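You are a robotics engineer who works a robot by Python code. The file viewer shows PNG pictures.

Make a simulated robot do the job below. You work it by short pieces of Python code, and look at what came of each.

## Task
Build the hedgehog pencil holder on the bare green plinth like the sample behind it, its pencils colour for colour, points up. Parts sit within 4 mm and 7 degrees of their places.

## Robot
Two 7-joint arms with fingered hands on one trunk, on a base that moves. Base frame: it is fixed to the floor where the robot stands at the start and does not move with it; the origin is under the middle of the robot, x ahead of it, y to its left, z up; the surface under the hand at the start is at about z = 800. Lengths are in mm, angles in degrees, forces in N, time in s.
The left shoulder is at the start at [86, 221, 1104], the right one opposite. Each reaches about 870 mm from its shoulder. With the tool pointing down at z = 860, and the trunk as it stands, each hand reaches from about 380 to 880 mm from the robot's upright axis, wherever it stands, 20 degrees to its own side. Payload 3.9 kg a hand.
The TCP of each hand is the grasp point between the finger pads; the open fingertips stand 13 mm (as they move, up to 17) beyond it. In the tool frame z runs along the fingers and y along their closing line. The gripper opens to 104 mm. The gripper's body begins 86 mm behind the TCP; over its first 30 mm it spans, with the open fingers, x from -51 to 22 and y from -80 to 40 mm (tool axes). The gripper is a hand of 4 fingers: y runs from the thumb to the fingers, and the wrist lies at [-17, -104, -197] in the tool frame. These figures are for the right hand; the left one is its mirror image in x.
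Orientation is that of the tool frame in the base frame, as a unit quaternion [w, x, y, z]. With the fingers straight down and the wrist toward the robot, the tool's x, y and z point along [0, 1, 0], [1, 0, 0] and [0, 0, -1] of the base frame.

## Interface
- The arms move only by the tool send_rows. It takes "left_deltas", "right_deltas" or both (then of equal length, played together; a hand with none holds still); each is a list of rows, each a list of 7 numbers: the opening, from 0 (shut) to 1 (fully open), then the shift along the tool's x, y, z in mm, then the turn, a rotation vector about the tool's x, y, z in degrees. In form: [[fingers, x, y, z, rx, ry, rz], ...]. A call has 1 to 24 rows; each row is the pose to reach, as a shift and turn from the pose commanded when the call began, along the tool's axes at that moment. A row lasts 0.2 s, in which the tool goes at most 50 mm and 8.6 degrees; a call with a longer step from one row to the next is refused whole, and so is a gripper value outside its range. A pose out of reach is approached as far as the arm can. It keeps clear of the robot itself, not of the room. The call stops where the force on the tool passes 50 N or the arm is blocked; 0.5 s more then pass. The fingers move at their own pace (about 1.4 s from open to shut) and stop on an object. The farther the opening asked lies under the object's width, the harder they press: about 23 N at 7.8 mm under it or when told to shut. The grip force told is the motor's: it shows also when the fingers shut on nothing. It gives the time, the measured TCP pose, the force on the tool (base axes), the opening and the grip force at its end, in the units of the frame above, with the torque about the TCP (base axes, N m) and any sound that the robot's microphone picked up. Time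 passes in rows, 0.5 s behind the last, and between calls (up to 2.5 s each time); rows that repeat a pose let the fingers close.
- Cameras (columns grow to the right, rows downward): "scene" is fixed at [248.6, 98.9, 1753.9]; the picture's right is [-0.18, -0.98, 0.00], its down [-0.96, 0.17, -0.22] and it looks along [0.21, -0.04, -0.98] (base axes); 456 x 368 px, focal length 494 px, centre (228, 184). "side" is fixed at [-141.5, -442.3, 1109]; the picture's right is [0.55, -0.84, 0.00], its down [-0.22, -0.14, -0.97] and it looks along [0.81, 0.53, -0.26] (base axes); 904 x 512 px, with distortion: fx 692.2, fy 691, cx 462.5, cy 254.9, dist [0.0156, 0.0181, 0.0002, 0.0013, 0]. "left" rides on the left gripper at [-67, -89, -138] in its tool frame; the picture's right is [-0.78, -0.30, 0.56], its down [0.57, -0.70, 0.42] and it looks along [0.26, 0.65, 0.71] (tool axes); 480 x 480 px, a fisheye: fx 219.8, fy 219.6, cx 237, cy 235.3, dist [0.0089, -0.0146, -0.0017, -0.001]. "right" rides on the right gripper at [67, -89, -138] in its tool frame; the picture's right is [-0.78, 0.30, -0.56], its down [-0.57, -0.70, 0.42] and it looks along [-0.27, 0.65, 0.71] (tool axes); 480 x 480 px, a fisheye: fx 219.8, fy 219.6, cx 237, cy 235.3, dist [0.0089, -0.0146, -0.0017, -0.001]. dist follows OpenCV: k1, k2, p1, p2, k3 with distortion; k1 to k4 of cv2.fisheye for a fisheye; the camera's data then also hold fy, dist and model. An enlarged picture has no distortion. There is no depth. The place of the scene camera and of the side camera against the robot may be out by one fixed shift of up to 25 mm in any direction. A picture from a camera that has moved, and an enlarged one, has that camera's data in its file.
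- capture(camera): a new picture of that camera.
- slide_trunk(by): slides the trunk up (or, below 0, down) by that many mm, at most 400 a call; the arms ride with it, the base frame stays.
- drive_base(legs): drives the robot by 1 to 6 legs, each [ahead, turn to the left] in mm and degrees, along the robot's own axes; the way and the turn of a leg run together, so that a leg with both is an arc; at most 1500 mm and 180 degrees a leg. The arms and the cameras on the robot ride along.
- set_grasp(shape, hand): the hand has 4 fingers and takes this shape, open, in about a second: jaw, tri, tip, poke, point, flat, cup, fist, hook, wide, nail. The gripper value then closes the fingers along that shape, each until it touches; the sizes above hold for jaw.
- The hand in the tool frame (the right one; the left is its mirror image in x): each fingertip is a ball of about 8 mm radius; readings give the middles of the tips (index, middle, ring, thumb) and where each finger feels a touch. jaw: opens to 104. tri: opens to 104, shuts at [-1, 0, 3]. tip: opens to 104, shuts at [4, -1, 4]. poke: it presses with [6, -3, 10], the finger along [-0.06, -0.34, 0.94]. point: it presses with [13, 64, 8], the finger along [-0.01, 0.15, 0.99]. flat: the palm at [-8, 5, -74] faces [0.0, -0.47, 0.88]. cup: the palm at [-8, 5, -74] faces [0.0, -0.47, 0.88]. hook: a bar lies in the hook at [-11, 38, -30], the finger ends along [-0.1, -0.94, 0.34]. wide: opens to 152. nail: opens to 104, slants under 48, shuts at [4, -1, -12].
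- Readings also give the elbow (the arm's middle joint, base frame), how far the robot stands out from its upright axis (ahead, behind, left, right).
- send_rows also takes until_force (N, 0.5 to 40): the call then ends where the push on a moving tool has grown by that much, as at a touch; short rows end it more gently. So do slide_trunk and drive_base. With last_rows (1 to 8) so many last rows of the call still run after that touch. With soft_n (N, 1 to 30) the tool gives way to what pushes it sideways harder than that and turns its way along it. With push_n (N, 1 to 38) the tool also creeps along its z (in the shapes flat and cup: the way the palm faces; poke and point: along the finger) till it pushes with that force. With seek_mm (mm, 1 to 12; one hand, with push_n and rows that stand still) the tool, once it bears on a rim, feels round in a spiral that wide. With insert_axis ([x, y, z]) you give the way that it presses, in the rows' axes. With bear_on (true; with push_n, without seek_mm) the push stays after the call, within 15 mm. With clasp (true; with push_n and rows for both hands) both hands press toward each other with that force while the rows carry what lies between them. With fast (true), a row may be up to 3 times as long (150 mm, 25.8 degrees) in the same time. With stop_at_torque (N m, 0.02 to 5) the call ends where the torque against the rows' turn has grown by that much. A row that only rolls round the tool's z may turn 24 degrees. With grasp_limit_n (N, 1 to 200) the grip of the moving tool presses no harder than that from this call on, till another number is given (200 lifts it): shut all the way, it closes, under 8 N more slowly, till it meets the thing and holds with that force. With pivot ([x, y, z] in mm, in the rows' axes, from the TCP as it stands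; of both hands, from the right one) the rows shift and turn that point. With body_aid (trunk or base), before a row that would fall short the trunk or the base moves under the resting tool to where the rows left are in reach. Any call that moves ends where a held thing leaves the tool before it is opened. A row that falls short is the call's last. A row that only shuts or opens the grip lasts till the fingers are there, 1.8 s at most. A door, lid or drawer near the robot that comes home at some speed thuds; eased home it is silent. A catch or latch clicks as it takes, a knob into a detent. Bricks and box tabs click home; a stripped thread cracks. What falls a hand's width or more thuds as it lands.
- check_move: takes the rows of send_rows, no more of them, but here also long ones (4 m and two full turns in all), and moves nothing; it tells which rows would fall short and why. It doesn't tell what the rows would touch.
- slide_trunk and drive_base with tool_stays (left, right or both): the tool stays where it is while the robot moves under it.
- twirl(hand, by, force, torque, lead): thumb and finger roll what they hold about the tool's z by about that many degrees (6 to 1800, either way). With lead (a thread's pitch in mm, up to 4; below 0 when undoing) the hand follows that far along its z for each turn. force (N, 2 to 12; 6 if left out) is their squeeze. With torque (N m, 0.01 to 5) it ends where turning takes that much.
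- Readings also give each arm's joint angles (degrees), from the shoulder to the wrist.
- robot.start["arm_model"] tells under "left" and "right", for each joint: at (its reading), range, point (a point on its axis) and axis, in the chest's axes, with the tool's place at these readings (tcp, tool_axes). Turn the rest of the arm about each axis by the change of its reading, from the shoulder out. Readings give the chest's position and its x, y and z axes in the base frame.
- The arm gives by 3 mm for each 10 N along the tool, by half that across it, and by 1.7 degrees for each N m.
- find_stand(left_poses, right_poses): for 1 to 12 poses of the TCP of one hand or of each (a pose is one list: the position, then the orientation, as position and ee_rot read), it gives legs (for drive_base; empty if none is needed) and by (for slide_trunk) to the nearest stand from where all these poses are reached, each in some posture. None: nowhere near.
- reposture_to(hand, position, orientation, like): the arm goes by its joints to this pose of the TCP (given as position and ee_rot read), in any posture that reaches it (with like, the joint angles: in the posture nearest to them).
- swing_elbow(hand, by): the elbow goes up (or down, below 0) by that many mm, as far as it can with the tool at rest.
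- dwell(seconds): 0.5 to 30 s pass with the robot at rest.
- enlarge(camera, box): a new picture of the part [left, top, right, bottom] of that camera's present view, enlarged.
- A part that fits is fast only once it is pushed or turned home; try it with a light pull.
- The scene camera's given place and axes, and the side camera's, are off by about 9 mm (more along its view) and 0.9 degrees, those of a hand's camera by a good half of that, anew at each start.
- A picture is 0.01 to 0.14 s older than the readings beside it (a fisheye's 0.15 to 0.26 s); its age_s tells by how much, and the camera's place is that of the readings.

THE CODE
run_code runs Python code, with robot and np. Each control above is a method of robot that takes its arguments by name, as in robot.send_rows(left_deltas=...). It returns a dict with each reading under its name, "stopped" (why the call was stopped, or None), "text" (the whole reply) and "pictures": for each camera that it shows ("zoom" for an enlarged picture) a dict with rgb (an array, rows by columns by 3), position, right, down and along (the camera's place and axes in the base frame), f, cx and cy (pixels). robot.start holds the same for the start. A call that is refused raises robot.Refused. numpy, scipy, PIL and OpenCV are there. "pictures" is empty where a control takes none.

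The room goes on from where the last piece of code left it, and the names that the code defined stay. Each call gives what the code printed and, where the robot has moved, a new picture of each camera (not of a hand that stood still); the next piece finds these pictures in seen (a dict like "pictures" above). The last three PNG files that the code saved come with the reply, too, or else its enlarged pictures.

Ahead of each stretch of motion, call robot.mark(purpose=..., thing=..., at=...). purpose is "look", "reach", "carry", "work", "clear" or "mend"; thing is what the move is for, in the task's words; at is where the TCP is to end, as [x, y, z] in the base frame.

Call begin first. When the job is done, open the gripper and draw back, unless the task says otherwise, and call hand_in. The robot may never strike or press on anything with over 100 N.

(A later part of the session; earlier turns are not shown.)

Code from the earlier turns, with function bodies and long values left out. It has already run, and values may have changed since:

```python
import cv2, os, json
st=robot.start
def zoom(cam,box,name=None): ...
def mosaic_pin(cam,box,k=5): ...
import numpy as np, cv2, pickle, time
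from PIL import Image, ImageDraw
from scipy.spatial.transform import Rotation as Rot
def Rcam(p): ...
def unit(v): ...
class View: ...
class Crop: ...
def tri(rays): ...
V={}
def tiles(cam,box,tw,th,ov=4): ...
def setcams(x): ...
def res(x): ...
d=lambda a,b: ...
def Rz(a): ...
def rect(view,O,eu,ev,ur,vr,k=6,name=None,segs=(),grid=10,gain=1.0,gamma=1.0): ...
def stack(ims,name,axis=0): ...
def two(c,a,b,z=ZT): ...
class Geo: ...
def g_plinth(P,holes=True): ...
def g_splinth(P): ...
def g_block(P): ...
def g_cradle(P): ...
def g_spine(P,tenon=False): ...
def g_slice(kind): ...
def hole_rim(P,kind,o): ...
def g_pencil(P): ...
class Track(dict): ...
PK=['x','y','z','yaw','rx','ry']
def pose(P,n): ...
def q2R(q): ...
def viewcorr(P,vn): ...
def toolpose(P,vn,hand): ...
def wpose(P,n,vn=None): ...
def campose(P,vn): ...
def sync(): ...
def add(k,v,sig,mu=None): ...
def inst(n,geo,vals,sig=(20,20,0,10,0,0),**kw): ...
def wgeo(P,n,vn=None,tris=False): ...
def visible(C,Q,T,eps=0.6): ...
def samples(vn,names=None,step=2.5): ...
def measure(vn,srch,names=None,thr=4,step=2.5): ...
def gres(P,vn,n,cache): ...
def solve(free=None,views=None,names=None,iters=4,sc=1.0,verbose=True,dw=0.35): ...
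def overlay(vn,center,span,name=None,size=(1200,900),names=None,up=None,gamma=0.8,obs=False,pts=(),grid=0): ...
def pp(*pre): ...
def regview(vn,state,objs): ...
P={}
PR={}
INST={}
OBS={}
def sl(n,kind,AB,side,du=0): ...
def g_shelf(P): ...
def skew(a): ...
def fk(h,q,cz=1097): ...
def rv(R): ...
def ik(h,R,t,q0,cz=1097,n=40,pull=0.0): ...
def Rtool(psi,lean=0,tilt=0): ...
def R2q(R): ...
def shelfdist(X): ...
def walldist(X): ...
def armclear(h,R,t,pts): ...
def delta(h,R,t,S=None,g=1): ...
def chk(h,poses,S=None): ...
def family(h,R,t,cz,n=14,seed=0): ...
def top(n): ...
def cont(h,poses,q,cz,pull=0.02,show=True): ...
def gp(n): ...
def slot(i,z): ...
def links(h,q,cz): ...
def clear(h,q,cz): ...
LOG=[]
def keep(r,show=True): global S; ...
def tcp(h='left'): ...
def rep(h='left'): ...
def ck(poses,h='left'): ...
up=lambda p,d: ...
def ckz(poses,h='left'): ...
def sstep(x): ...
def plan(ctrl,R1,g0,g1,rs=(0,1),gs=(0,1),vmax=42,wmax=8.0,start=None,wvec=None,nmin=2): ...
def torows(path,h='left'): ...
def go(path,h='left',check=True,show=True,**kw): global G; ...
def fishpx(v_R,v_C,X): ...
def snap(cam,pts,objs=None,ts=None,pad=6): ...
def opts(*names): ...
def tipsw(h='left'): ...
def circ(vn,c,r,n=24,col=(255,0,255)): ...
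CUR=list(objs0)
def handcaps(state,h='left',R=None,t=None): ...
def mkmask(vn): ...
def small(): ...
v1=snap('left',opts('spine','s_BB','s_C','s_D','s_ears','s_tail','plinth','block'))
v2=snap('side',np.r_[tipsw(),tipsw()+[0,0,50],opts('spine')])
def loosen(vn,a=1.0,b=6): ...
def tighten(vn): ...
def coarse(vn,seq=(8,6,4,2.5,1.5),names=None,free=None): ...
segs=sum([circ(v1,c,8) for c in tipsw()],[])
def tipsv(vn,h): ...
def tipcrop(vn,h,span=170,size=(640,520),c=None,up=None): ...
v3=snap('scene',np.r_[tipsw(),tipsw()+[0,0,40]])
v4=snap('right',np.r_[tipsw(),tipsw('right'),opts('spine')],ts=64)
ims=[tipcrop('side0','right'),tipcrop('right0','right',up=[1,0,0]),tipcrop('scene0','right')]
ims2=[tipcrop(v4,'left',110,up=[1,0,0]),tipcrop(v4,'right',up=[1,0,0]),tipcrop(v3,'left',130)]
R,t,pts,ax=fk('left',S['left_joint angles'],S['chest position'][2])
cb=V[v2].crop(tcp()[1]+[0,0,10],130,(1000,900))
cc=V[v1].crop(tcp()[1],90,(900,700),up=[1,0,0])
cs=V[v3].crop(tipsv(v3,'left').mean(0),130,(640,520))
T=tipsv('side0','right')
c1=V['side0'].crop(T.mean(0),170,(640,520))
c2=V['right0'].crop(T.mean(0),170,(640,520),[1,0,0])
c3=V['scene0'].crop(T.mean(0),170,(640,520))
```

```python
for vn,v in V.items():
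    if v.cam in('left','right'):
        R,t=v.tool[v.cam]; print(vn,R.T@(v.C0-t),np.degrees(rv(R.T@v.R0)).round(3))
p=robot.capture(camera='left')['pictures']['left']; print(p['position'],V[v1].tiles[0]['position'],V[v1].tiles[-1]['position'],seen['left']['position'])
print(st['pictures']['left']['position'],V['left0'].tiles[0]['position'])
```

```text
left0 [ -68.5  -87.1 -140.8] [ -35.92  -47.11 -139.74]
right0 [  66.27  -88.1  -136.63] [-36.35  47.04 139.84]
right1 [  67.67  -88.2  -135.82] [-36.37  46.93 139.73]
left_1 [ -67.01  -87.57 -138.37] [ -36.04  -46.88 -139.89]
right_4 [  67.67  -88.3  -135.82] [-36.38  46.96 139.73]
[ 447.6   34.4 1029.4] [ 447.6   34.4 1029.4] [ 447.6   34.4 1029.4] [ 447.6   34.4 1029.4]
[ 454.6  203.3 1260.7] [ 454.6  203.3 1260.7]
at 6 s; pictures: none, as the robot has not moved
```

```python
lib8=r'''
M0={'left':(Rot.from_rotvec([-36.2,-46.97,-139.8],degrees=True).as_matrix(),np.array([-67.4,-87.7,-138.2])),
    'right':(Rot.from_rotvec([-36.2,46.97,139.8],degrees=True).as_matrix(),np.array([67.2,-87.9,-137.]))}
POSEKEY={}
def regview(vn,state,objs):
    v=V[vn]; v.objs=list(objs); v.state={k:x for k,x in state.items() if k!='pictures'}; v.tool={}; v.key={}
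    for h in('left','right'):
        R,t=q2R(state[h+'_ee_rot']),np.array(state[h+'_position'],float); v.tool[h]=(R,t)
        k=(h,)+tuple(t)+tuple(state[h+'_ee_rot'])
        if k not in POSEKEY:
            POSEKEY[k]='T%s%d'%(h[0],len(POSEKEY))
            for i in range(6): add(POSEKEY[k]+'.e%d'%i,0,0.12 if i<3 else 0.6)
        v.key[h]=POSEKEY[k]
    if v.cam in M0:
        R,t=v.tool[v.cam]; v.R0=R@M0[v.cam][0]; v.C0=t+R@M0[v.cam][1]
    v.R,v.C=campose(P,vn)
def corr(P,key):
    return Rot.from_rotvec(np.radians([P[key+'.e%d'%i] for i in range(3)])).as_matrix(),np.array([P[key+'.e%d'%i] for i in range(3,6)])
def toolpose(P,vn,hand):
    v=V[vn]; R,t=v.tool[hand]; dR,dt=corr(P,v.key[hand]); return dR@R,t+dt
def campose(P,vn):
    v=V[vn]; c=v.cam; x=np.array([P['%s.c%d'%(c,i)] for i in range(6)])
    R=v.R0@Rot.from_rotvec(np.radians(x[:3])).as_matrix(); C=v.C0+v.R0@x[3:]
    if c in('left','right'):
        dR,dt=corr(P,v.key[c]); t=v.tool[c][1]; return dR@R,dR@(C-t)+t+dt
    return R,C+np.array([P['sh.%d'%i] for i in range(3)])
def loosen(vn,a=1.0,b=6):
    k=V[vn].key[V[vn].cam]
    for i in range(6): PR[k+'.e%d'%i]=(0,a if i<3 else b)
def tighten(vn): loosen(vn,0.12,0.6)
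def coarse(vn,seq=(3,2,1.2),names=None):
    loosen(vn); k=V[vn].key[V[vn].cam]
    for s in seq:
        measure(vn,s,names); solve(free=lambda q:q.startswith(k+'.'),views=[vn],names=names,iters=2,sc=s*1.5,verbose=False)
    tighten(vn)
def g_pt(P):
    g=Geo()
    for a in np.eye(3): g.edge(-a,a)
    return g
TIPOBS={}
def tipobs(vn,h,i,dcam,sig=0.6):
    v=V[vn]; n='tip_%s_%d'%(v.key[h],i)
    if n not in INST: inst(n,g_pt,v.state[h+'_fingertips'][i],sig=(.8,1.2,1.2,0,0,0),parent=h,nofit=True)
    d=v.tool[h][0].T@v.R@dcam; idx=np.argsort(np.abs(d))[:2]
    TIPOBS.setdefault(vn,{})[n]=(idx,np.array([dcam,dcam]),np.ones(2)/sig/0.35,None)
    OBS.setdefault(vn,{}).update(TIPOBS[vn])
def remeasure(vn,s,names=None):
    measure(vn,s,names); OBS[vn].update(TIPOBS.get(vn,{}))
'''
open('lib8.py','w').write(lib8); exec(lib8)
old={vn:(V[vn].R.copy(),V[vn].C.copy()) for vn in V}
tob=[(v2,'left',0,cb.dcam((654,582))),(v1,'left',0,cc.dcam((632,436))),(v3,'left',0,cs.dcam((388,326))),(v2,'left',3,cb.dcam((358,522))),(v1,'left',1,cc.dcam((630,266))),
 ('side0','right',0,c1.dcam((289,248))),('scene0','right',0,c3.dcam((181,219))),('side0','right',1,c1.dcam((368,254))),('scene0','right',1,c3.dcam((248,174))),('right0','right',1,c2.dcam((329,171))),('side0','right',3,c1.dcam((179,278)))]
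for k in [k for k in P if '.e' in k and k[-1].isdigit() and k.split('.')[0] in V]: P.pop(k); PR.pop(k)
for vn in V: regview(vn,V[vn].state,V[vn].objs)
for o in tob: tipobs(*o)
solve(iters=5,sc=4); solve(iters=3,sc=1.5)
pp('left','right','sh','ZT','plinth','spine',*POSEKEY.values(),*[n for n in INST if n.startswith('tip_')])
print(S['left_fingertips'],st['right_fingertips'])
```

```text
n 17832 par 291 median |r| {'scene0': 0.071, 'side0': 0.059, 'left0': 0.089, 'right0': 0.087, 'side1': 0.083, 'right1': 0.108, 'left_1': 0.056, 'side_2': 0.182, 'scene_3': 0.091}
n 17832 par 291 median |r| {'scene0': 0.066, 'side0': 0.056, 'left0': 0.085, 'right0': 0.085, 'side1': 0.079, 'right1': 0.105, 'left_1': 0.052, 'side_2': 0.022, 'scene_3': 0.266}
left c0=0.12(0.10) c1=0.45(0.09) c2=0.21(0.11) c3=5.83(0.58) c4=1.65(0.60) c5=-3.14(0.63)
right c0=-0.29(0.10) c1=-0.03(0.09) c2=-0.18(0.11) c3=-0.05(0.58) c4=2.56(0.65) c5=-7.02(0.68)
sh 0=-6.29(3.31) 1=8.56(3.10) 2=-1.45(3.47)
ZT =801.27(0.66)
plinth x=464.95(0.61) y=204.15(0.46) z=816.73(0.66) yaw=-102.61(0.12)
spine x=523.15(0.57) y=-46.28(0.47) z=15.42(0.14) yaw=6.71(0.12) rx=-0.08(0.08) ry=0.03(0.05)
Tl0 e0=0.04(0.08) e1=-0.09(0.08) e2=-0.06(0.08) e3=0.02(0.56) e4=-0.22(0.51) e5=0.16(0.41)
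Tr1 e0=-0.00(0.08) e1=0.01(0.08) e2=0.02(0.08) e3=-0.12(0.42) e4=-0.03(0.39) e5=0.29(0.41)
Tl2 e0=0.00(0.00) e1=0.00(0.00) e2=0.00(0.00) e3=0.00(0.00) e4=0.00(0.00) e5=0.00(0.00)
Tr3 e0=-0.02(0.08) e1=0.00(0.08) e2=0.01(0.08) e3=0.07(0.42) e4=0.17(0.40) e5=-0.24(0.41)
Tl4 e0=0.08(0.08) e1=0.04(0.08) e2=0.01(0.08) e3=0.19(0.52) e4=0.12(0.53) e5=-0.23(0.41)
Tr5 e0=0.00(0.00) e1=0.00(0.00) e2=0.00(0.00) e3=0.00(0.00) e4=0.00(0.00) e5=0.00(0.00)
tip_Tl4_0 x=-8.93(0.63) y=23.68(0.64) z=3.16(0.74)
tip_Tl4_3 x=-0.48(0.79) y=-24.87(1.17) z=2.44(0.77)
tip_Tl4_1 x=11.18(0.79) y=23.60(1.18) z=3.61(1.17)
tip_Tr1_0 x=12.18(0.59) y=58.65(1.05) z=2.81(0.79)
tip_Tr1_1 x=-10.49(0.57) y=60.26(0.83) z=3.41(0.75)
tip_Tr1_3 x=0.16(0.64) y=-59.43(1.12) z=0.95(0.75)
[[-9.3, 23.2, 3.7], [11.1, 23.5, 3.8], [32.4, 25.9, -0.1], [-0.5, -25.0, 2.4]] [[11.9, 58.4, 3.4], [-10.8, 59.9, 3.2], [-34.5, 58.0, 0.5], [0.4, -59.6, 0.6]]
at 6 s; pictures: none, as the robot has not moved
```

```python
for k,v in zip('xyz',[421.6,-233.6,1049]): add('shelf.'+k,v,0)
def save():
    pickle.dump(dict(P=P,PR=PR,LOG=LOG),open('state.pkl','wb'))
Rs,ts=wpose(P,'spine'); Rg=Rtool(P['spine.yaw']-90); gs=ts+Rs@[-5,0,20]-Rg@[0,-0.7,0]; print(gs)
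path=plan([[gs[0],gs[1],875],gs],Rg,0.32,0.26,vmax=20)
path+=[(Rg,gs,0.0)]
robot.mark(purpose='reach',thing='spine of the hedgehog',at=[float(x) for x in gs])
r=go(path,grasp_limit_n=16); print(r['text'])
```

```text
[518.28 -47.53 836.69]
t 8.8 stop None pos [519.9 -48.5 837.1] psi -83.00 z-axis [0.0, 0.0, -1.0] F [0.1, 0.5, 0.4] T [0.0, -0.04, -0.03] open 3.7 grip 16.3
   tips [[-8.7, 10.1, 3.3], [11.3, 10.2, 3.9], [29.8, 8.8, 0.5], [0.0, -10.1, 3.0]] q [41.9, 29.5, -57.1, 94.1, 66.1, -57.2, -25.9] elbow [286.3, 318.6, 1061.7] chest [0.2, -0.2, 1239.4] {'left_touch': [[-8.4, 4.1, 4.0], [10.2, 4.1, 4.4], [30.6, 3.8, 0.1], [-0.1, -4.9, 2.7]]}
   rows 6 miss [ 1.62 -0.97  0.41] [0.   0.   0.29]
t: 8.8
left_position: [519.9, -48.5, 837.1]
left_ee_rot: [0.0, 0.998, 0.061, 0.0]
left_wrist_force: [0.1, 0.5, 0.4]
left_wrist_torque: [0.0, -0.04, -0.03]
left_opening: 3.7
left_gripper_force: 16.3
left_shape: jaw
left_fingertips: [[-8.7, 10.1, 3.3], [11.3, 10.2, 3.9], [29.8, 8.8, 0.5], [0.0, -10.1, 3.0]]
left_touch: [[-8.4, 4.1, 4.0], [10.2, 4.1, 4.4], [30.6, 3.8, 0.1], [-0.1, -4.9, 2.7]]
left_joint angles: [41.9, 29.5, -57.1, 94.1, 66.1, -57.2, -25.9]
left_elbow: [286.3, 318.6, 1061.7]
right_position: [573.1, -181.8, 1193.8]
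right_ee_rot: [-0.002, 0.707, 0.707, 0.002]
right_wrist_force: [-0.8, -0.1, -0.3]
right_wrist_torque: [-0.02, 0.0, 0.03]
right_opening: 103.5
right_gripper_force: 0.1
right_shape: jaw
right_fingertips: [[11.9, 58.4, 3.4], [-10.8, 59.9, 3.2], [-35.1, 59.9, 0.1], [0.4, -59.6, 0.6]]
right_joint angles: [89.8, 83.4, -71.1, 124.2, 76.2, -73.2, 65.7]
right_elbow: [234.5, -453.6, 1342.5]
left joints allow a turn about the tool's z of: [90.0, -120.0]
trunk travel left (down, up): [-695.0, 245.0]
robot x, y, heading: [0.9, 2.2, 0.0]
stands out: [652.0, 235.0, 390.0, 527.0]
chest position: [0.2, -0.2, 1239.4]
chest axes: [[1.0, 0.0, -0.0002], [0.0, 1.0, 0.0001], [0.0002, -0.0001, 1.0]]
at 9 s; pictures: scene, left, side
```

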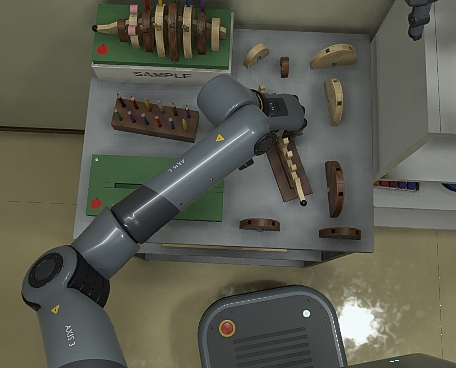

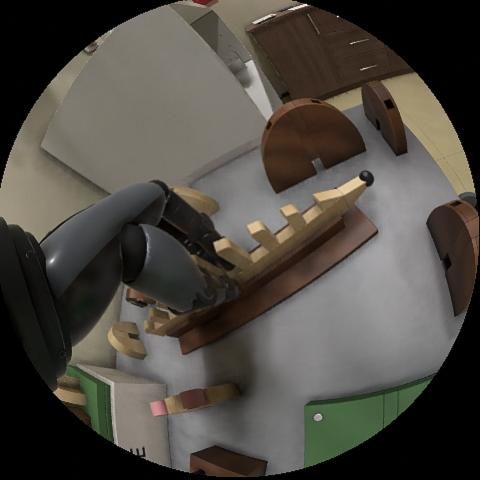

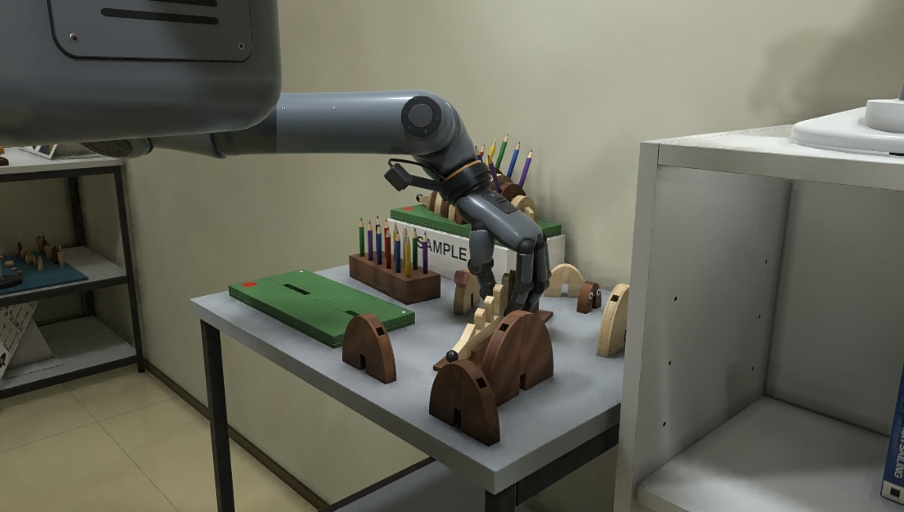

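```python
lib9=r'''
def setpose(n,R,t):
    a=Rot.from_matrix(R).as_euler('ZXY',degrees=True)
    for k,v in zip(PK,list(t)+list(a)): P[n+'.'+k]=float(v); PR[n+'.'+k]=(float(v),PR[n+'.'+k][1])
def hold(n,src,geo=None,Rt=None,sig=(5,5,5,5,5,5)):
    """in-hand instance, starting from the world pose of src"""
    R,t=Rt or wpose(P,src); R0,t0=tcp(); inst(n,geo or INST[src]['geo'],[0]*6,sig=sig,parent='left',kind=INST[src].get('kind')); setpose(n,R0.T@R,R0.T@(t-t0))
    if src in CUR: CUR.remove(src)
    CUR.append(n)
def fitobj(n,vns,seq=(5,3,2,1.2,0.8),extra=()):
    for s in seq:
        for vn in vns: measure(vn,s,[n],step=1.5)
        solve(free=lambda k:k.startswith(n+'.') or any(k.startswith(e) for e in extra),views=vns,names=[n],iters=2,sc=max(1,s*1.5),verbose=s==seq[-1])
def desc(R,t):
    a=Rot.from_matrix(R).as_euler('ZXY',degrees=True); return 'xyz %s yaw %.2f rx %.2f ry %.2f'%(np.round(t,2),*a)
def rel(a,b,vn):
    Ra,ta=wpose(P,a,vn); Rb,tb=wpose(P,b,vn); return Rb.T@Ra,Rb.T@(ta-tb)
def multi(specs,name):
    ims=[]
    for sp_ in specs:
        vn,c,span=sp_[:3]; size=sp_[3] if len(sp_)>3 else (800,600)
        ims.append(overlay(vn,c,span,None,size,up=None if V[vn].cam=='side' else (sp_[4] if len(sp_)>4 else [1,0,0]),gamma=0.7).img)
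    stack(ims,name,1)
'''
open('lib9.py','w').write(lib9); exec(lib9)
hold('spine_h','spine'); CUR.remove('cradle')
va=snap('left',opts('spine_h','s_BB','s_C','s_ears','plinth')); mkmask(va)
vb=snap('side',opts('spine_h')); mkmask(vb); vc=snap('scene',opts('spine_h')); mkmask(vc)
stat=[n for n in CUR if n!='spine_h']
coarse(va,names=stat); pp(V[va].key['left'])
multi([(va,[490,-50,840],280,(900,900)),(vb,[490,-50,850],170,(700,600)),(vc,[470,-50,840],200,(400,600))],'a')
```

```text
Tl6 e0=-0.06(0.02) e1=-0.04(0.02) e2=-0.08(0.01) e3=-0.54(0.03) e4=0.30(0.02) e5=-0.27(0.03)
at 9 s; pictures: none, as the robot has not moved
```

```python
fitobj('spine_h',[va,vb,vc],seq=(8,6,4,3,2,1.2,0.8)); print(desc(*wpose(P,'spine_h',va))); pp('spine_h')
multi([(va,[490,-50,840],280,(900,900)),(vb,[490,-50,850],170,(700,600)),(vc,[470,-50,840],200,(400,600))],'fit')
```

```text
n 930 par 6 median |r| {'left_5': 0.047, 'side_6': 0.069, 'scene_7': 0.039}
xyz [523.36 -47.63 816.86] yaw 8.30 rx 1.46 ry 0.14
spine_h x=4.02(0.05) y=-0.10(0.11) z=19.97(0.10) yaw=-181.39(0.04) rx=-1.52(0.13) ry=-179.83(0.07)
at 9 s; pictures: none, as the robot has not moved
```

View /workdir/runs/start0/fit.png

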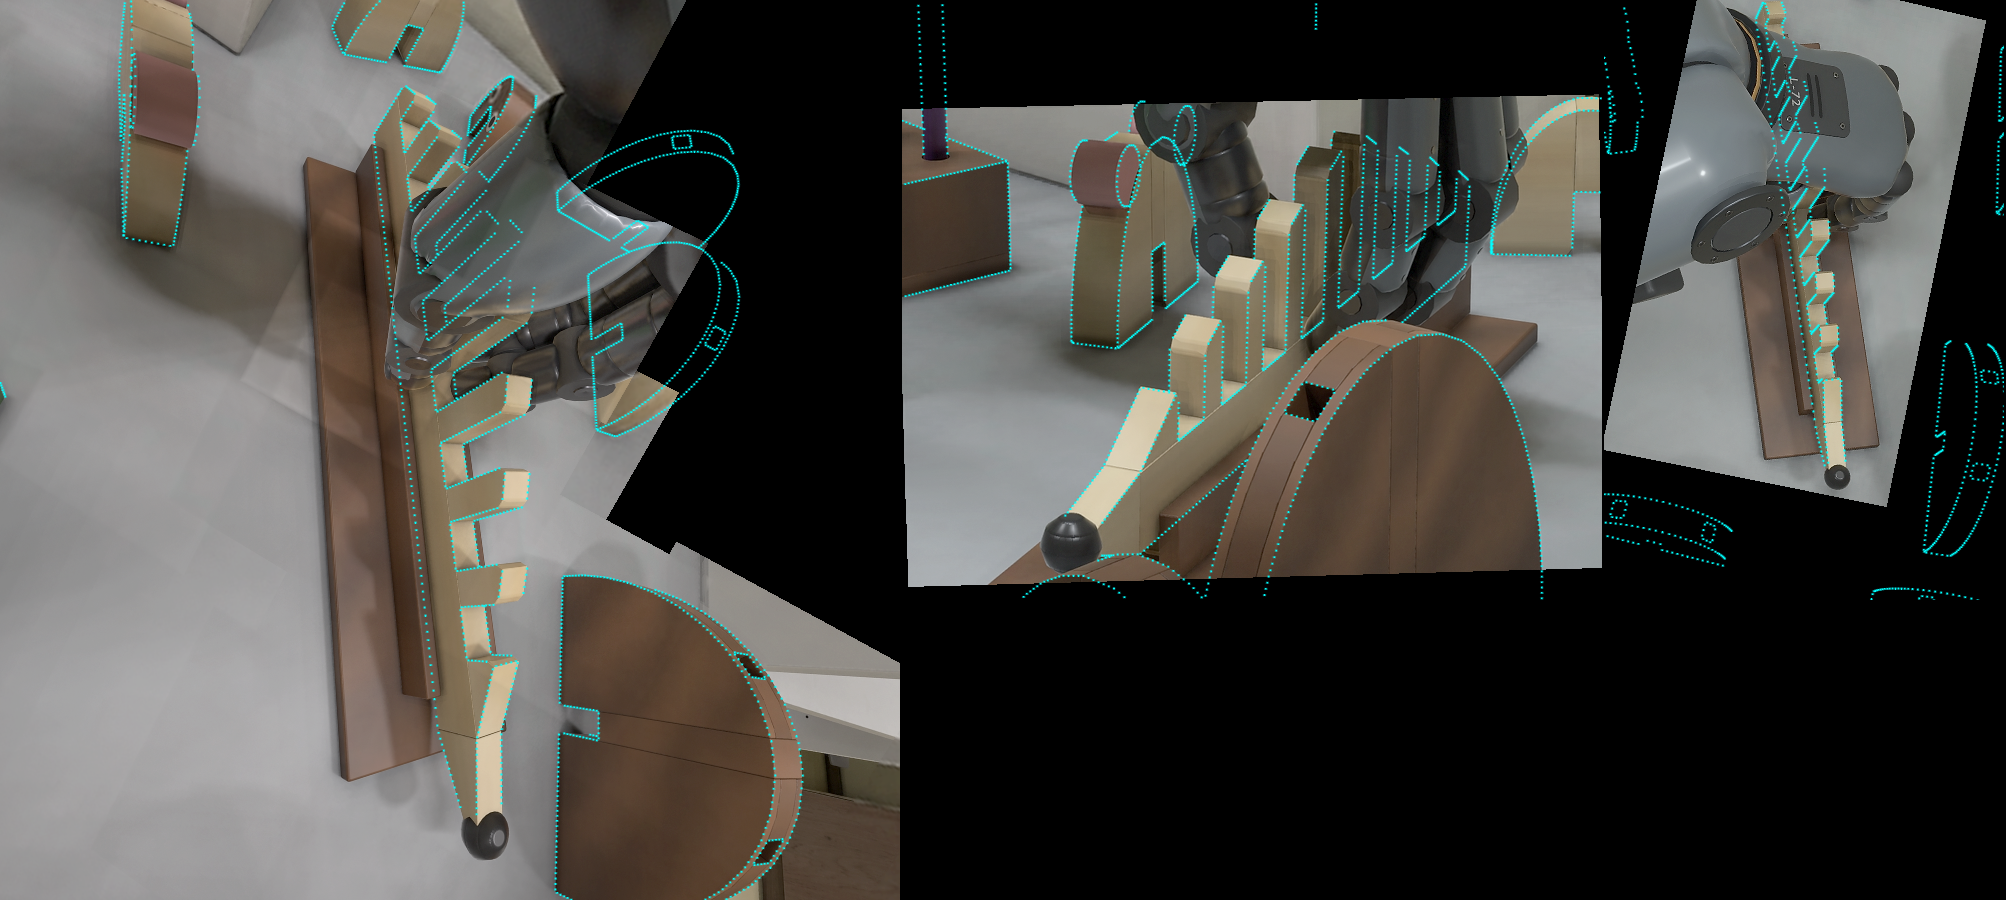

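```python
lib10=r'''
from scipy.spatial import cKDTree
def cloud(n,Rt=None,dens=3.0):
    g=INST[n]['geo'](P); R,t=Rt or wpose(P,n); out=[]
    for a,b,c in np.array(g.T,float):
        if n=='shelf': break
        k=int(max(np.linalg.norm(b-a),np.linalg.norm(c-a),np.linalg.norm(c-b))/dens)+1; u,v=np.meshgrid(np.arange(k+1)/k,np.arange(k+1)/k); m=u+v<=1+1e-9
        out.append(a+u[m][:,None]*(b-a)+v[m][:,None]*(c-a))
    if INST[n]['geo'] is g_pencil: out.append(np.array([[0,0,z] for z in np.arange(70,P['pe.L']+1,2.)]))
    X=np.concatenate(out); X=X[np.unique(np.round(X/(dens*0.6)).astype(int),axis=0,return_index=True)[1]]
    return X@R.T+t
def toolfor(n,R,t):
    """tool pose which puts the held instance n at R,t"""
    Rh,th=pose(P,n); Rt=R@Rh.T; return Rt,t-Rt@th
def pathclear(path,held=None,ignore=(),tips=None,start=None,sub=3,show=True,hignore=()):
    names=[n for n in CUR+['cradle'] if n not in ignore and n!='shelf' and INST[n].get('parent')!='left']; names=list(dict.fromkeys(names))
    cl=[cloud(n) for n in names]; lab=np.concatenate([[i]*len(c) for i,c in enumerate(cl)]); X=np.concatenate(cl); tree=cKDTree(X)
    hm=np.array([n not in hignore for n in names])[lab]; tree2=cKDTree(X[hm]); lab2=lab[hm]
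    H=cloud(held,pose(P,held),4) if held else None; prev=(start or tcp())+(G,); worst={}
    for j,(R1,t1,g1) in enumerate(path):
        w=rv(prev[0].T@R1)
        for s in (np.arange(sub)+1)/sub:
            R=prev[0]@Rot.from_rotvec(w*s).as_matrix(); t=prev[1]+(t1-prev[1])*s; g=prev[2]+(g1-prev[2])*s
            caps=bodycaps(tips(g) if tips else S['left_fingertips']); C=np.concatenate([a+(b-a)*np.linspace(0,1,8)[:,None] for a,b,r,_ in caps])@R.T+t
            rr=np.repeat([c[2] for c in caps],8); nm=np.repeat([c[3] for c in caps],8); d,i=tree.query(C); d=d-rr
            cand=[(d[k],nm[k],names[lab[i[k]]]) for k in range(len(d))]
            for dd,what in((shelfdist(C)-rr,'shelf'),(walldist(C)-rr,'wall'),(C[:,2]-P['ZT']-rr,'table')): k=dd.argmin(); cand.append((dd[k],nm[k],what))
            if held:
                Y=H@R.T+t; d2,i2=tree2.query(Y); k=d2.argmin(); cand.append((d2[k],'HELD',names[lab2[i2[k]]])); cand.append((walldist(Y).min(),'HELD','wall')); cand.append((shelfdist(Y).min(),'HELD','shelf'))
            for dd,a,b in cand:
                if dd<worst.get(b,(1e9,))[0]: worst[b]=(dd,a,j)
        prev=(R1,t1,g1)
    L=sorted(worst.items(),key=lambda x:x[1][0])[:6]
    if show: print('clearance:',', '.join('%s-%s %.1f (row %d)'%(v[1],k,v[0],v[2]) for k,v in L))
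    return L[0][1][0]
def bodycaps(tips):
    tips=np.array(tips,float); caps=[]
    for i in range(3):
        base=np.array([[-14,10,33][i],28,-76.]); d=tips[i]-base; L=np.linalg.norm(d); o=unit([0,d[2],-d[1]])
        mid=base*0.45+tips[i]*0.55+o*np.sqrt(max(44**2-(L/2)**2,0))*0.9; nm=['index','middle','ring'][i]
        caps+=[(tips[i],tips[i]*0.7+mid*0.3,8.,nm+'tip'),(tips[i]*0.65+mid*0.35,mid,10.,nm),(mid,base,11.,nm+'base')]
    th=tips[3]; tm=np.array([-2,min(th[1]*0.55-26,-32),-50.]); tb=np.array([-2,-45,-100.])
    caps+=[(th,th*0.8+tm*0.2,8.,'thumbtip'),(th*0.62+tm*0.38,tm,11.5,'thumb'),(tm,tb,19.,'thumbbase'),(np.array([-4,22,-85.]),np.array([0,-60,-150.]),20.,'palm'),(np.array([32,22,-85.]),np.array([22,-60,-150.]),20.,'palm'),
           (np.array([17,-65,-145.]),np.array([17,-104,-197.]),48.,'wrist'),(np.array([-80,-105,-155.]),np.array([-30,-75,-150.]),22.,'cam')]
    return caps
def shelfdist(X):
    L=(np.atleast_2d(X)-np.array([421.6,-233.6,1049]))@Rz(-12.5)
    d=np.maximum(np.stack([-L[:,0],L[:,1],L[:,2]],1),0); return np.linalg.norm(d,axis=1)
def walldist(X): return -((np.atleast_2d(X)-np.array([720,-286,0]))@Rz(-12.5))[:,0]
'''
open('lib10.py','w').write(lib10); exec(lib10)
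Rs,ts=wpose(P,'spine_h',va); Rl,tl_=toolfor('spine_h',Rz(8.3),ts+[0,0,30]); Rp,tp=wpose(P,'plinth')
Rt,tt=toolfor('spine_h',Rp,tp+Rp@[15.4,0,0])
path=plan([tl_],Rl,0,0,rs=(0,0.3),vmax=12)
robot.mark(purpose='carry',thing='spine of the hedgehog',at=[float(x) for x in tt])
r=go(path)
```

```text
t 10.2 stop None pos [519.3 -47.7 866.3] psi -83.12 z-axis [0.005, -0.024, -1.0] F [0.5, 0.3, -0.5] T [0.02, 0.0, 0.03] open 3.8 grip 16.1
   tips [[-8.7, 10.1, 3.3], [11.3, 10.2, 3.9], [29.8, 8.8, 0.5], [-0.3, -9.8, 2.8]] q [42.2, 31.7, -54.9, 98.3, 67.4, -58.9, -24.5] elbow [291.2, 330.3, 1066.7] chest [0.2, -0.2, 1239.4] {'left_touch': [[-7.8, 4.9, 3.9], [10.9, 3.8, 2.6], [30.2, 2.9, -0.2], [0.9, -5.2, 3.5]]}
   rows 5 miss [ 0.06  0.   -0.51] [ 0.12  0.07 -0.03]
at 10 s; pictures: scene, left, side
```

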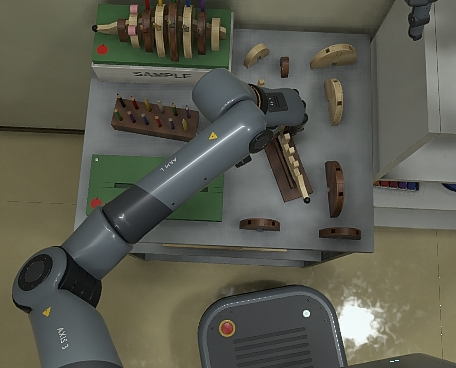

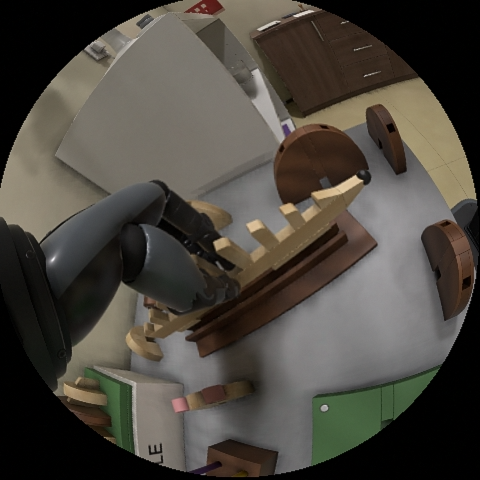

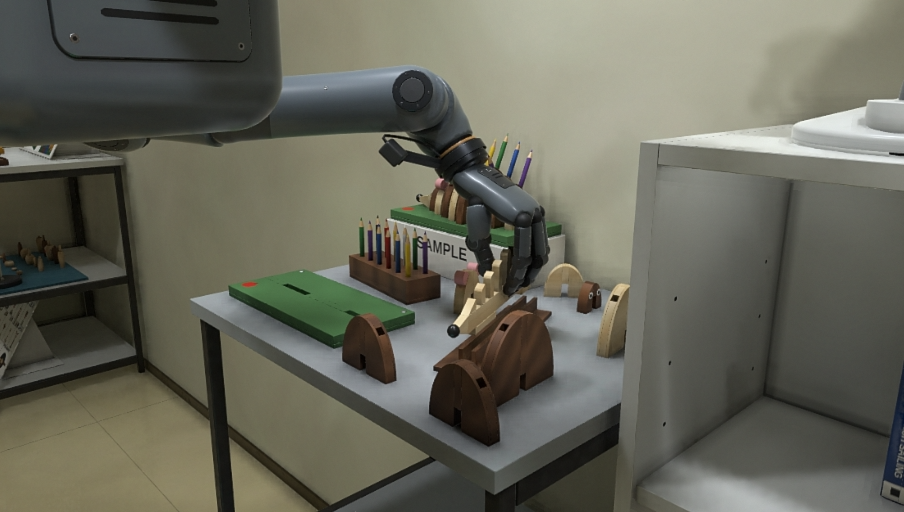

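```python
va=snap('left',np.r_[opts('spine_h','s_BB','s_C','s_ears','plinth'),opts('spine_h')-[0,0,14]]); mkmask(va)
vb=snap('side',np.r_[opts('spine_h'),opts('spine_h')-[0,0,14]]); mkmask(vb); vc=snap('scene',opts('spine_h')); mkmask(vc)
for n in('spine_h',):
    for vn in OBS: OBS[vn].pop(n,None)
coarse(va,names=stat); pp(V[va].key['left'])
fitobj('spine_h',[va,vb,vc],seq=(5,3,2,1.2,0.8)); Rs,ts=wpose(P,'spine_h',va); print(desc(Rs,ts)); pp('spine_h')
stack([rect(V[va],ts+Rs@[0,4.5,0],Rs[:,0],Rs[:,2],(-150,115),(-25,40),6,gamma=0.7),rect(V[vb],ts+Rs@[0,-4.5,0],Rs[:,0],Rs[:,2],(-150,115),(-25,40),6,gamma=0.7)],'a')
V[vb].crop(ts+Rs@[-70,0,0],90,(1000,800)).show('b',gamma=0.7,grid=0)
```

```text
Tl8 e0=-0.16(0.03) e1=-0.03(0.02) e2=-0.01(0.01) e3=-1.50(0.04) e4=0.95(0.04) e5=-1.15(0.05)
n 1031 par 6 median |r| {'left_8': 0.105, 'side_9': 0.138, 'scene_10': 0.233}
xyz [522.08 -46.1  845.79] yaw 9.65 rx 1.18 ry -0.35
spine_h x=4.28(0.05) y=-0.66(0.08) z=19.36(0.10) yaw=-182.77(0.04) rx=-2.73(0.10) ry=-180.27(0.07)
at 10 s; pictures: a.png, b.png
```

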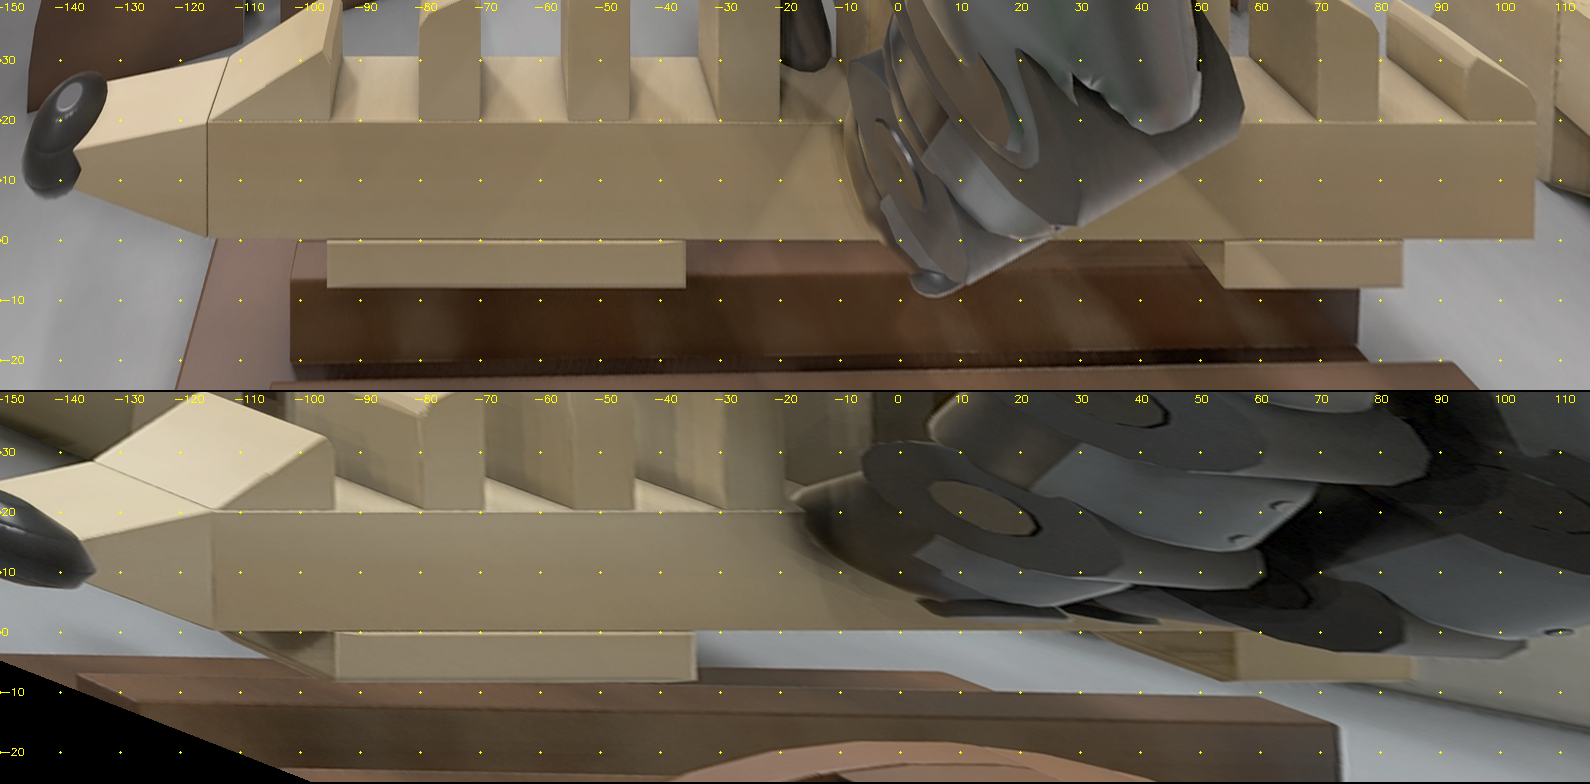

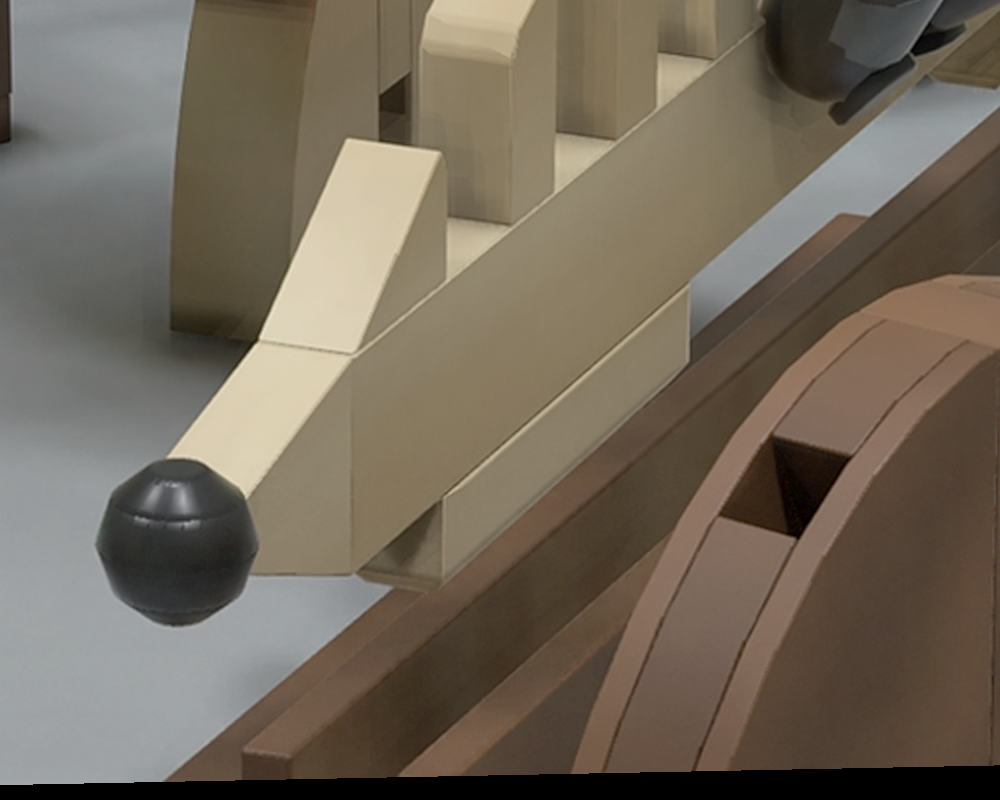

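```python
for k,v in [('sp.ta0',-95.3),('sp.ta1',-35.4),('sp.tb0',54.5),('sp.tb1',84.5),('sp.td',8)]: add(k,v,0.5)
INST['spine_h']['geo']=lambda P:g_spine(P,True)
def joint(held,vns,s=0.8,extra=()):
    key=V[vns[0]].key['left']
    for _ in range(2):
        for vn in vns: measure(vn,s,None,step=2.0)
        solve(free=lambda k:k.startswith(key+'.') or (held and k.startswith(held+'.')) or any(k.startswith(e) for e in extra),views=vns,iters=2,verbose=_==1)
    pp(key)
joint('spine_h',[va,vb,vc],1.2); pp('spine_h')
Rp,tp=wpose(P,'plinth'); Rt,tt=toolfor('spine_h',Rp,tp+Rp@[15.2,0,17]); t0=tcp()[1]
print(desc(Rt,tt))
path=plan([t0+[0,0,45],[505,20,925],[470,150,915],tt+[0,0,35],tt],Rt,0,0,rs=(0.1,0.85),vmax=36)
pathclear(path,'spine_h',ignore=('cradle',)); print(len(path))
cont('left',[('end',Rt,tt)],S['left_joint angles'],1240,pull=0.02)
print(robot.check_move(left_deltas=torows(path))['text'])
```

```text
n 2561 par 12 median |r| {'left_8': 0.06, 'side_9': 0.109, 'scene_10': 0.178}
Tl8 e0=-0.14(0.02) e1=0.00(0.02) e2=-0.01(0.01) e3=-1.45(0.04) e4=0.93(0.03) e5=-1.12(0.04)
spine_h x=4.21(0.05) y=-0.53(0.07) z=19.58(0.10) yaw=-182.77(0.04) rx=-2.45(0.09) ry=-180.21(0.06)
xyz [463.03 193.27 853.32] yaw 74.63 rx 2.45 ry 179.91
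clearance: HELD-plinth 9.0 (row 17), middletip-table 40.6 (row 17), HELD-s_ears 42.8 (row 7), HELD-s_C 45.0 (row 3), HELD-s_BB 47.9 (row 0), HELD-splinth 52.4 (row 1)
18
end      err   0.0 mar   5(j6) q [  55   45  -68   91   95 -110 -138] elbow [ 312  370 1143] fore 403 hand 403 cam 488
every row is in reach
left fingertips at the last pose, as now bent (base frame): [[453.0, 205.0, 852.0], [448.0, 186.0, 852.0], [444.0, 168.0, 855.0], [470.0, 192.0, 852.0]]
at 10 s; pictures: scene, side
```

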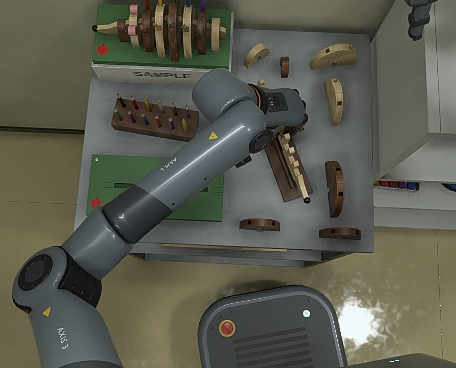

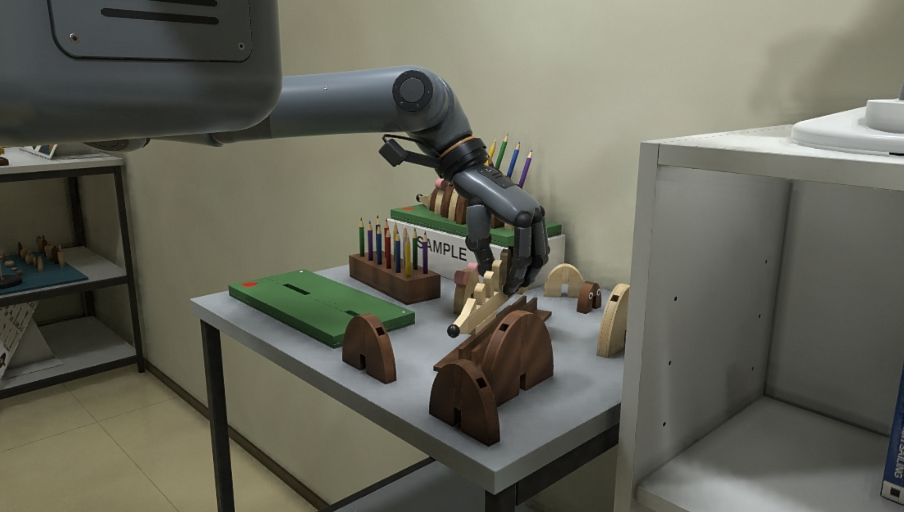

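```python
r=robot.capture(camera='left'); print([k for k in r], r.get('left_position'))
r=go(path)
r=robot.capture(camera='left'); print(r.get('left_position'),r['pictures']['left']['position'])
```

```text
['stopped', 'text', 'taken', 'pictures'] None
t 14.3 stop None pos [460.8 195.8 856.9] psi 164.48 z-axis [-0.04, 0.013, -0.999] F [0.0, 0.4, 0.3] T [-0.01, 0.03, 0.01] open 3.8 grip 15.8
   tips [[-8.7, 10.1, 3.3], [11.0, 8.5, 4.3], [29.8, 8.8, -1.6], [0.2, -10.3, 2.9]] q [65.9, 48.5, -82.4, 92.0, 104.3, -100.6, -139.2] elbow [331.1, 370.5, 1190.3] chest [-0.0, -1.4, 1242.5] {'left_touch': [[-8.0, 5.5, 4.2], [10.9, 3.4, 2.4], [30.1, 2.2, -1.6], [-0.3, -5.3, 2.7]]}
   rows 18 miss [-2.23  2.53  3.58] [-0.02 -0.07 -0.16]
None [570.7 234.6 991.2]
at 14 s; pictures: scene, left, side
```

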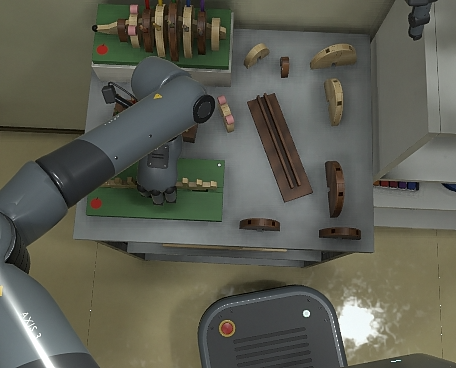

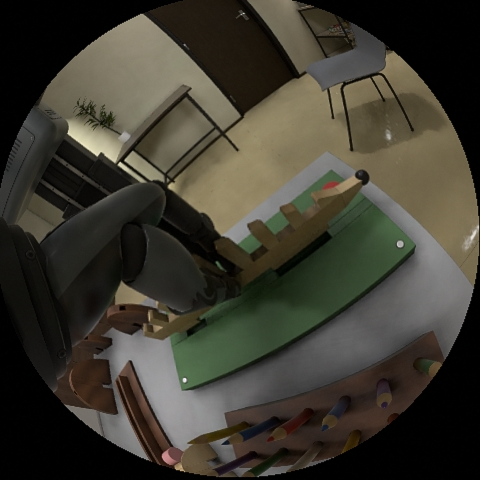

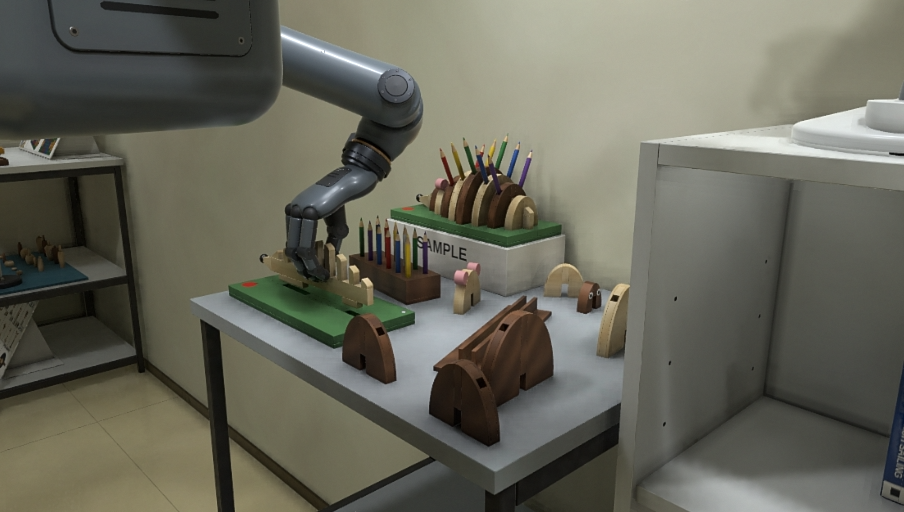

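```python
def observe(held,targets,cams=('left','side','scene'),statics=(),cseq=(6,4,2.5,1.5),hseq=(4,3,2,1.2),extra=()):
    hp=opts(held) if held else np.zeros((0,3)); tg=opts(*targets) if targets else np.zeros((0,3)); vns=[]
    for c in cams:
        pts=np.r_[hp,tg,opts(*statics)] if (c=='left' and statics) else np.r_[hp,tg]
        vn=snap(c,pts); mkmask(vn); vns.append(vn)
    R,t=tcp(); print('given cam - expected',np.round(np.array(V[vns[0]].tiles[0]['position'])-V[vns[0]].C0,2))
    coarse(vns[0],cseq,names=[n for n in CUR if n!=held]); loosen(vns[0],0.3,3)
    if held:
        fitobj(held,vns,hseq)
    joint(held,vns,0.9,extra); tighten(vns[0])
    return vns
def drop_obs(n):
    for vn in OBS: OBS[vn].pop(n,None)
drop_obs('spine_h')
vs=observe('spine_h',['plinth'],statics=['block','s_C'])
pp('spine_h'); print('in plinth',desc(*rel('spine_h','plinth',vs[0])))
overlay(vs[0],tp+[0,0,10],300,'a',(1400,800),up=[-1,0.2,0],gamma=0.6); overlay(vs[1],tp+[0,0,20],240,'b',(1400,800),gamma=0.7);
```

```text
given cam - expected [ 1.95 -0.95 -0.23]
n 1116 par 6 median |r| {'left_11': 0.109, 'side_12': 0.111, 'scene_13': 0.203}
n 2464 par 12 median |r| {'left_11': 0.078, 'side_12': 0.093, 'scene_13': 0.158}
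Tl9 e0=-0.15(0.03) e1=0.27(0.04) e2=0.12(0.02) e3=1.61(0.03) e4=0.86(0.05) e5=-0.66(0.06)
spine_h x=4.22(0.06) y=-0.60(0.06) z=20.60(0.08) yaw=-183.99(0.03) rx=-2.05(0.11) ry=-180.82(0.04)
in plinth xyz [12.12 -1.39 18.92] yaw 1.18 rx -0.56 ry -0.76
at 14 s; pictures: a.png, b.png
```

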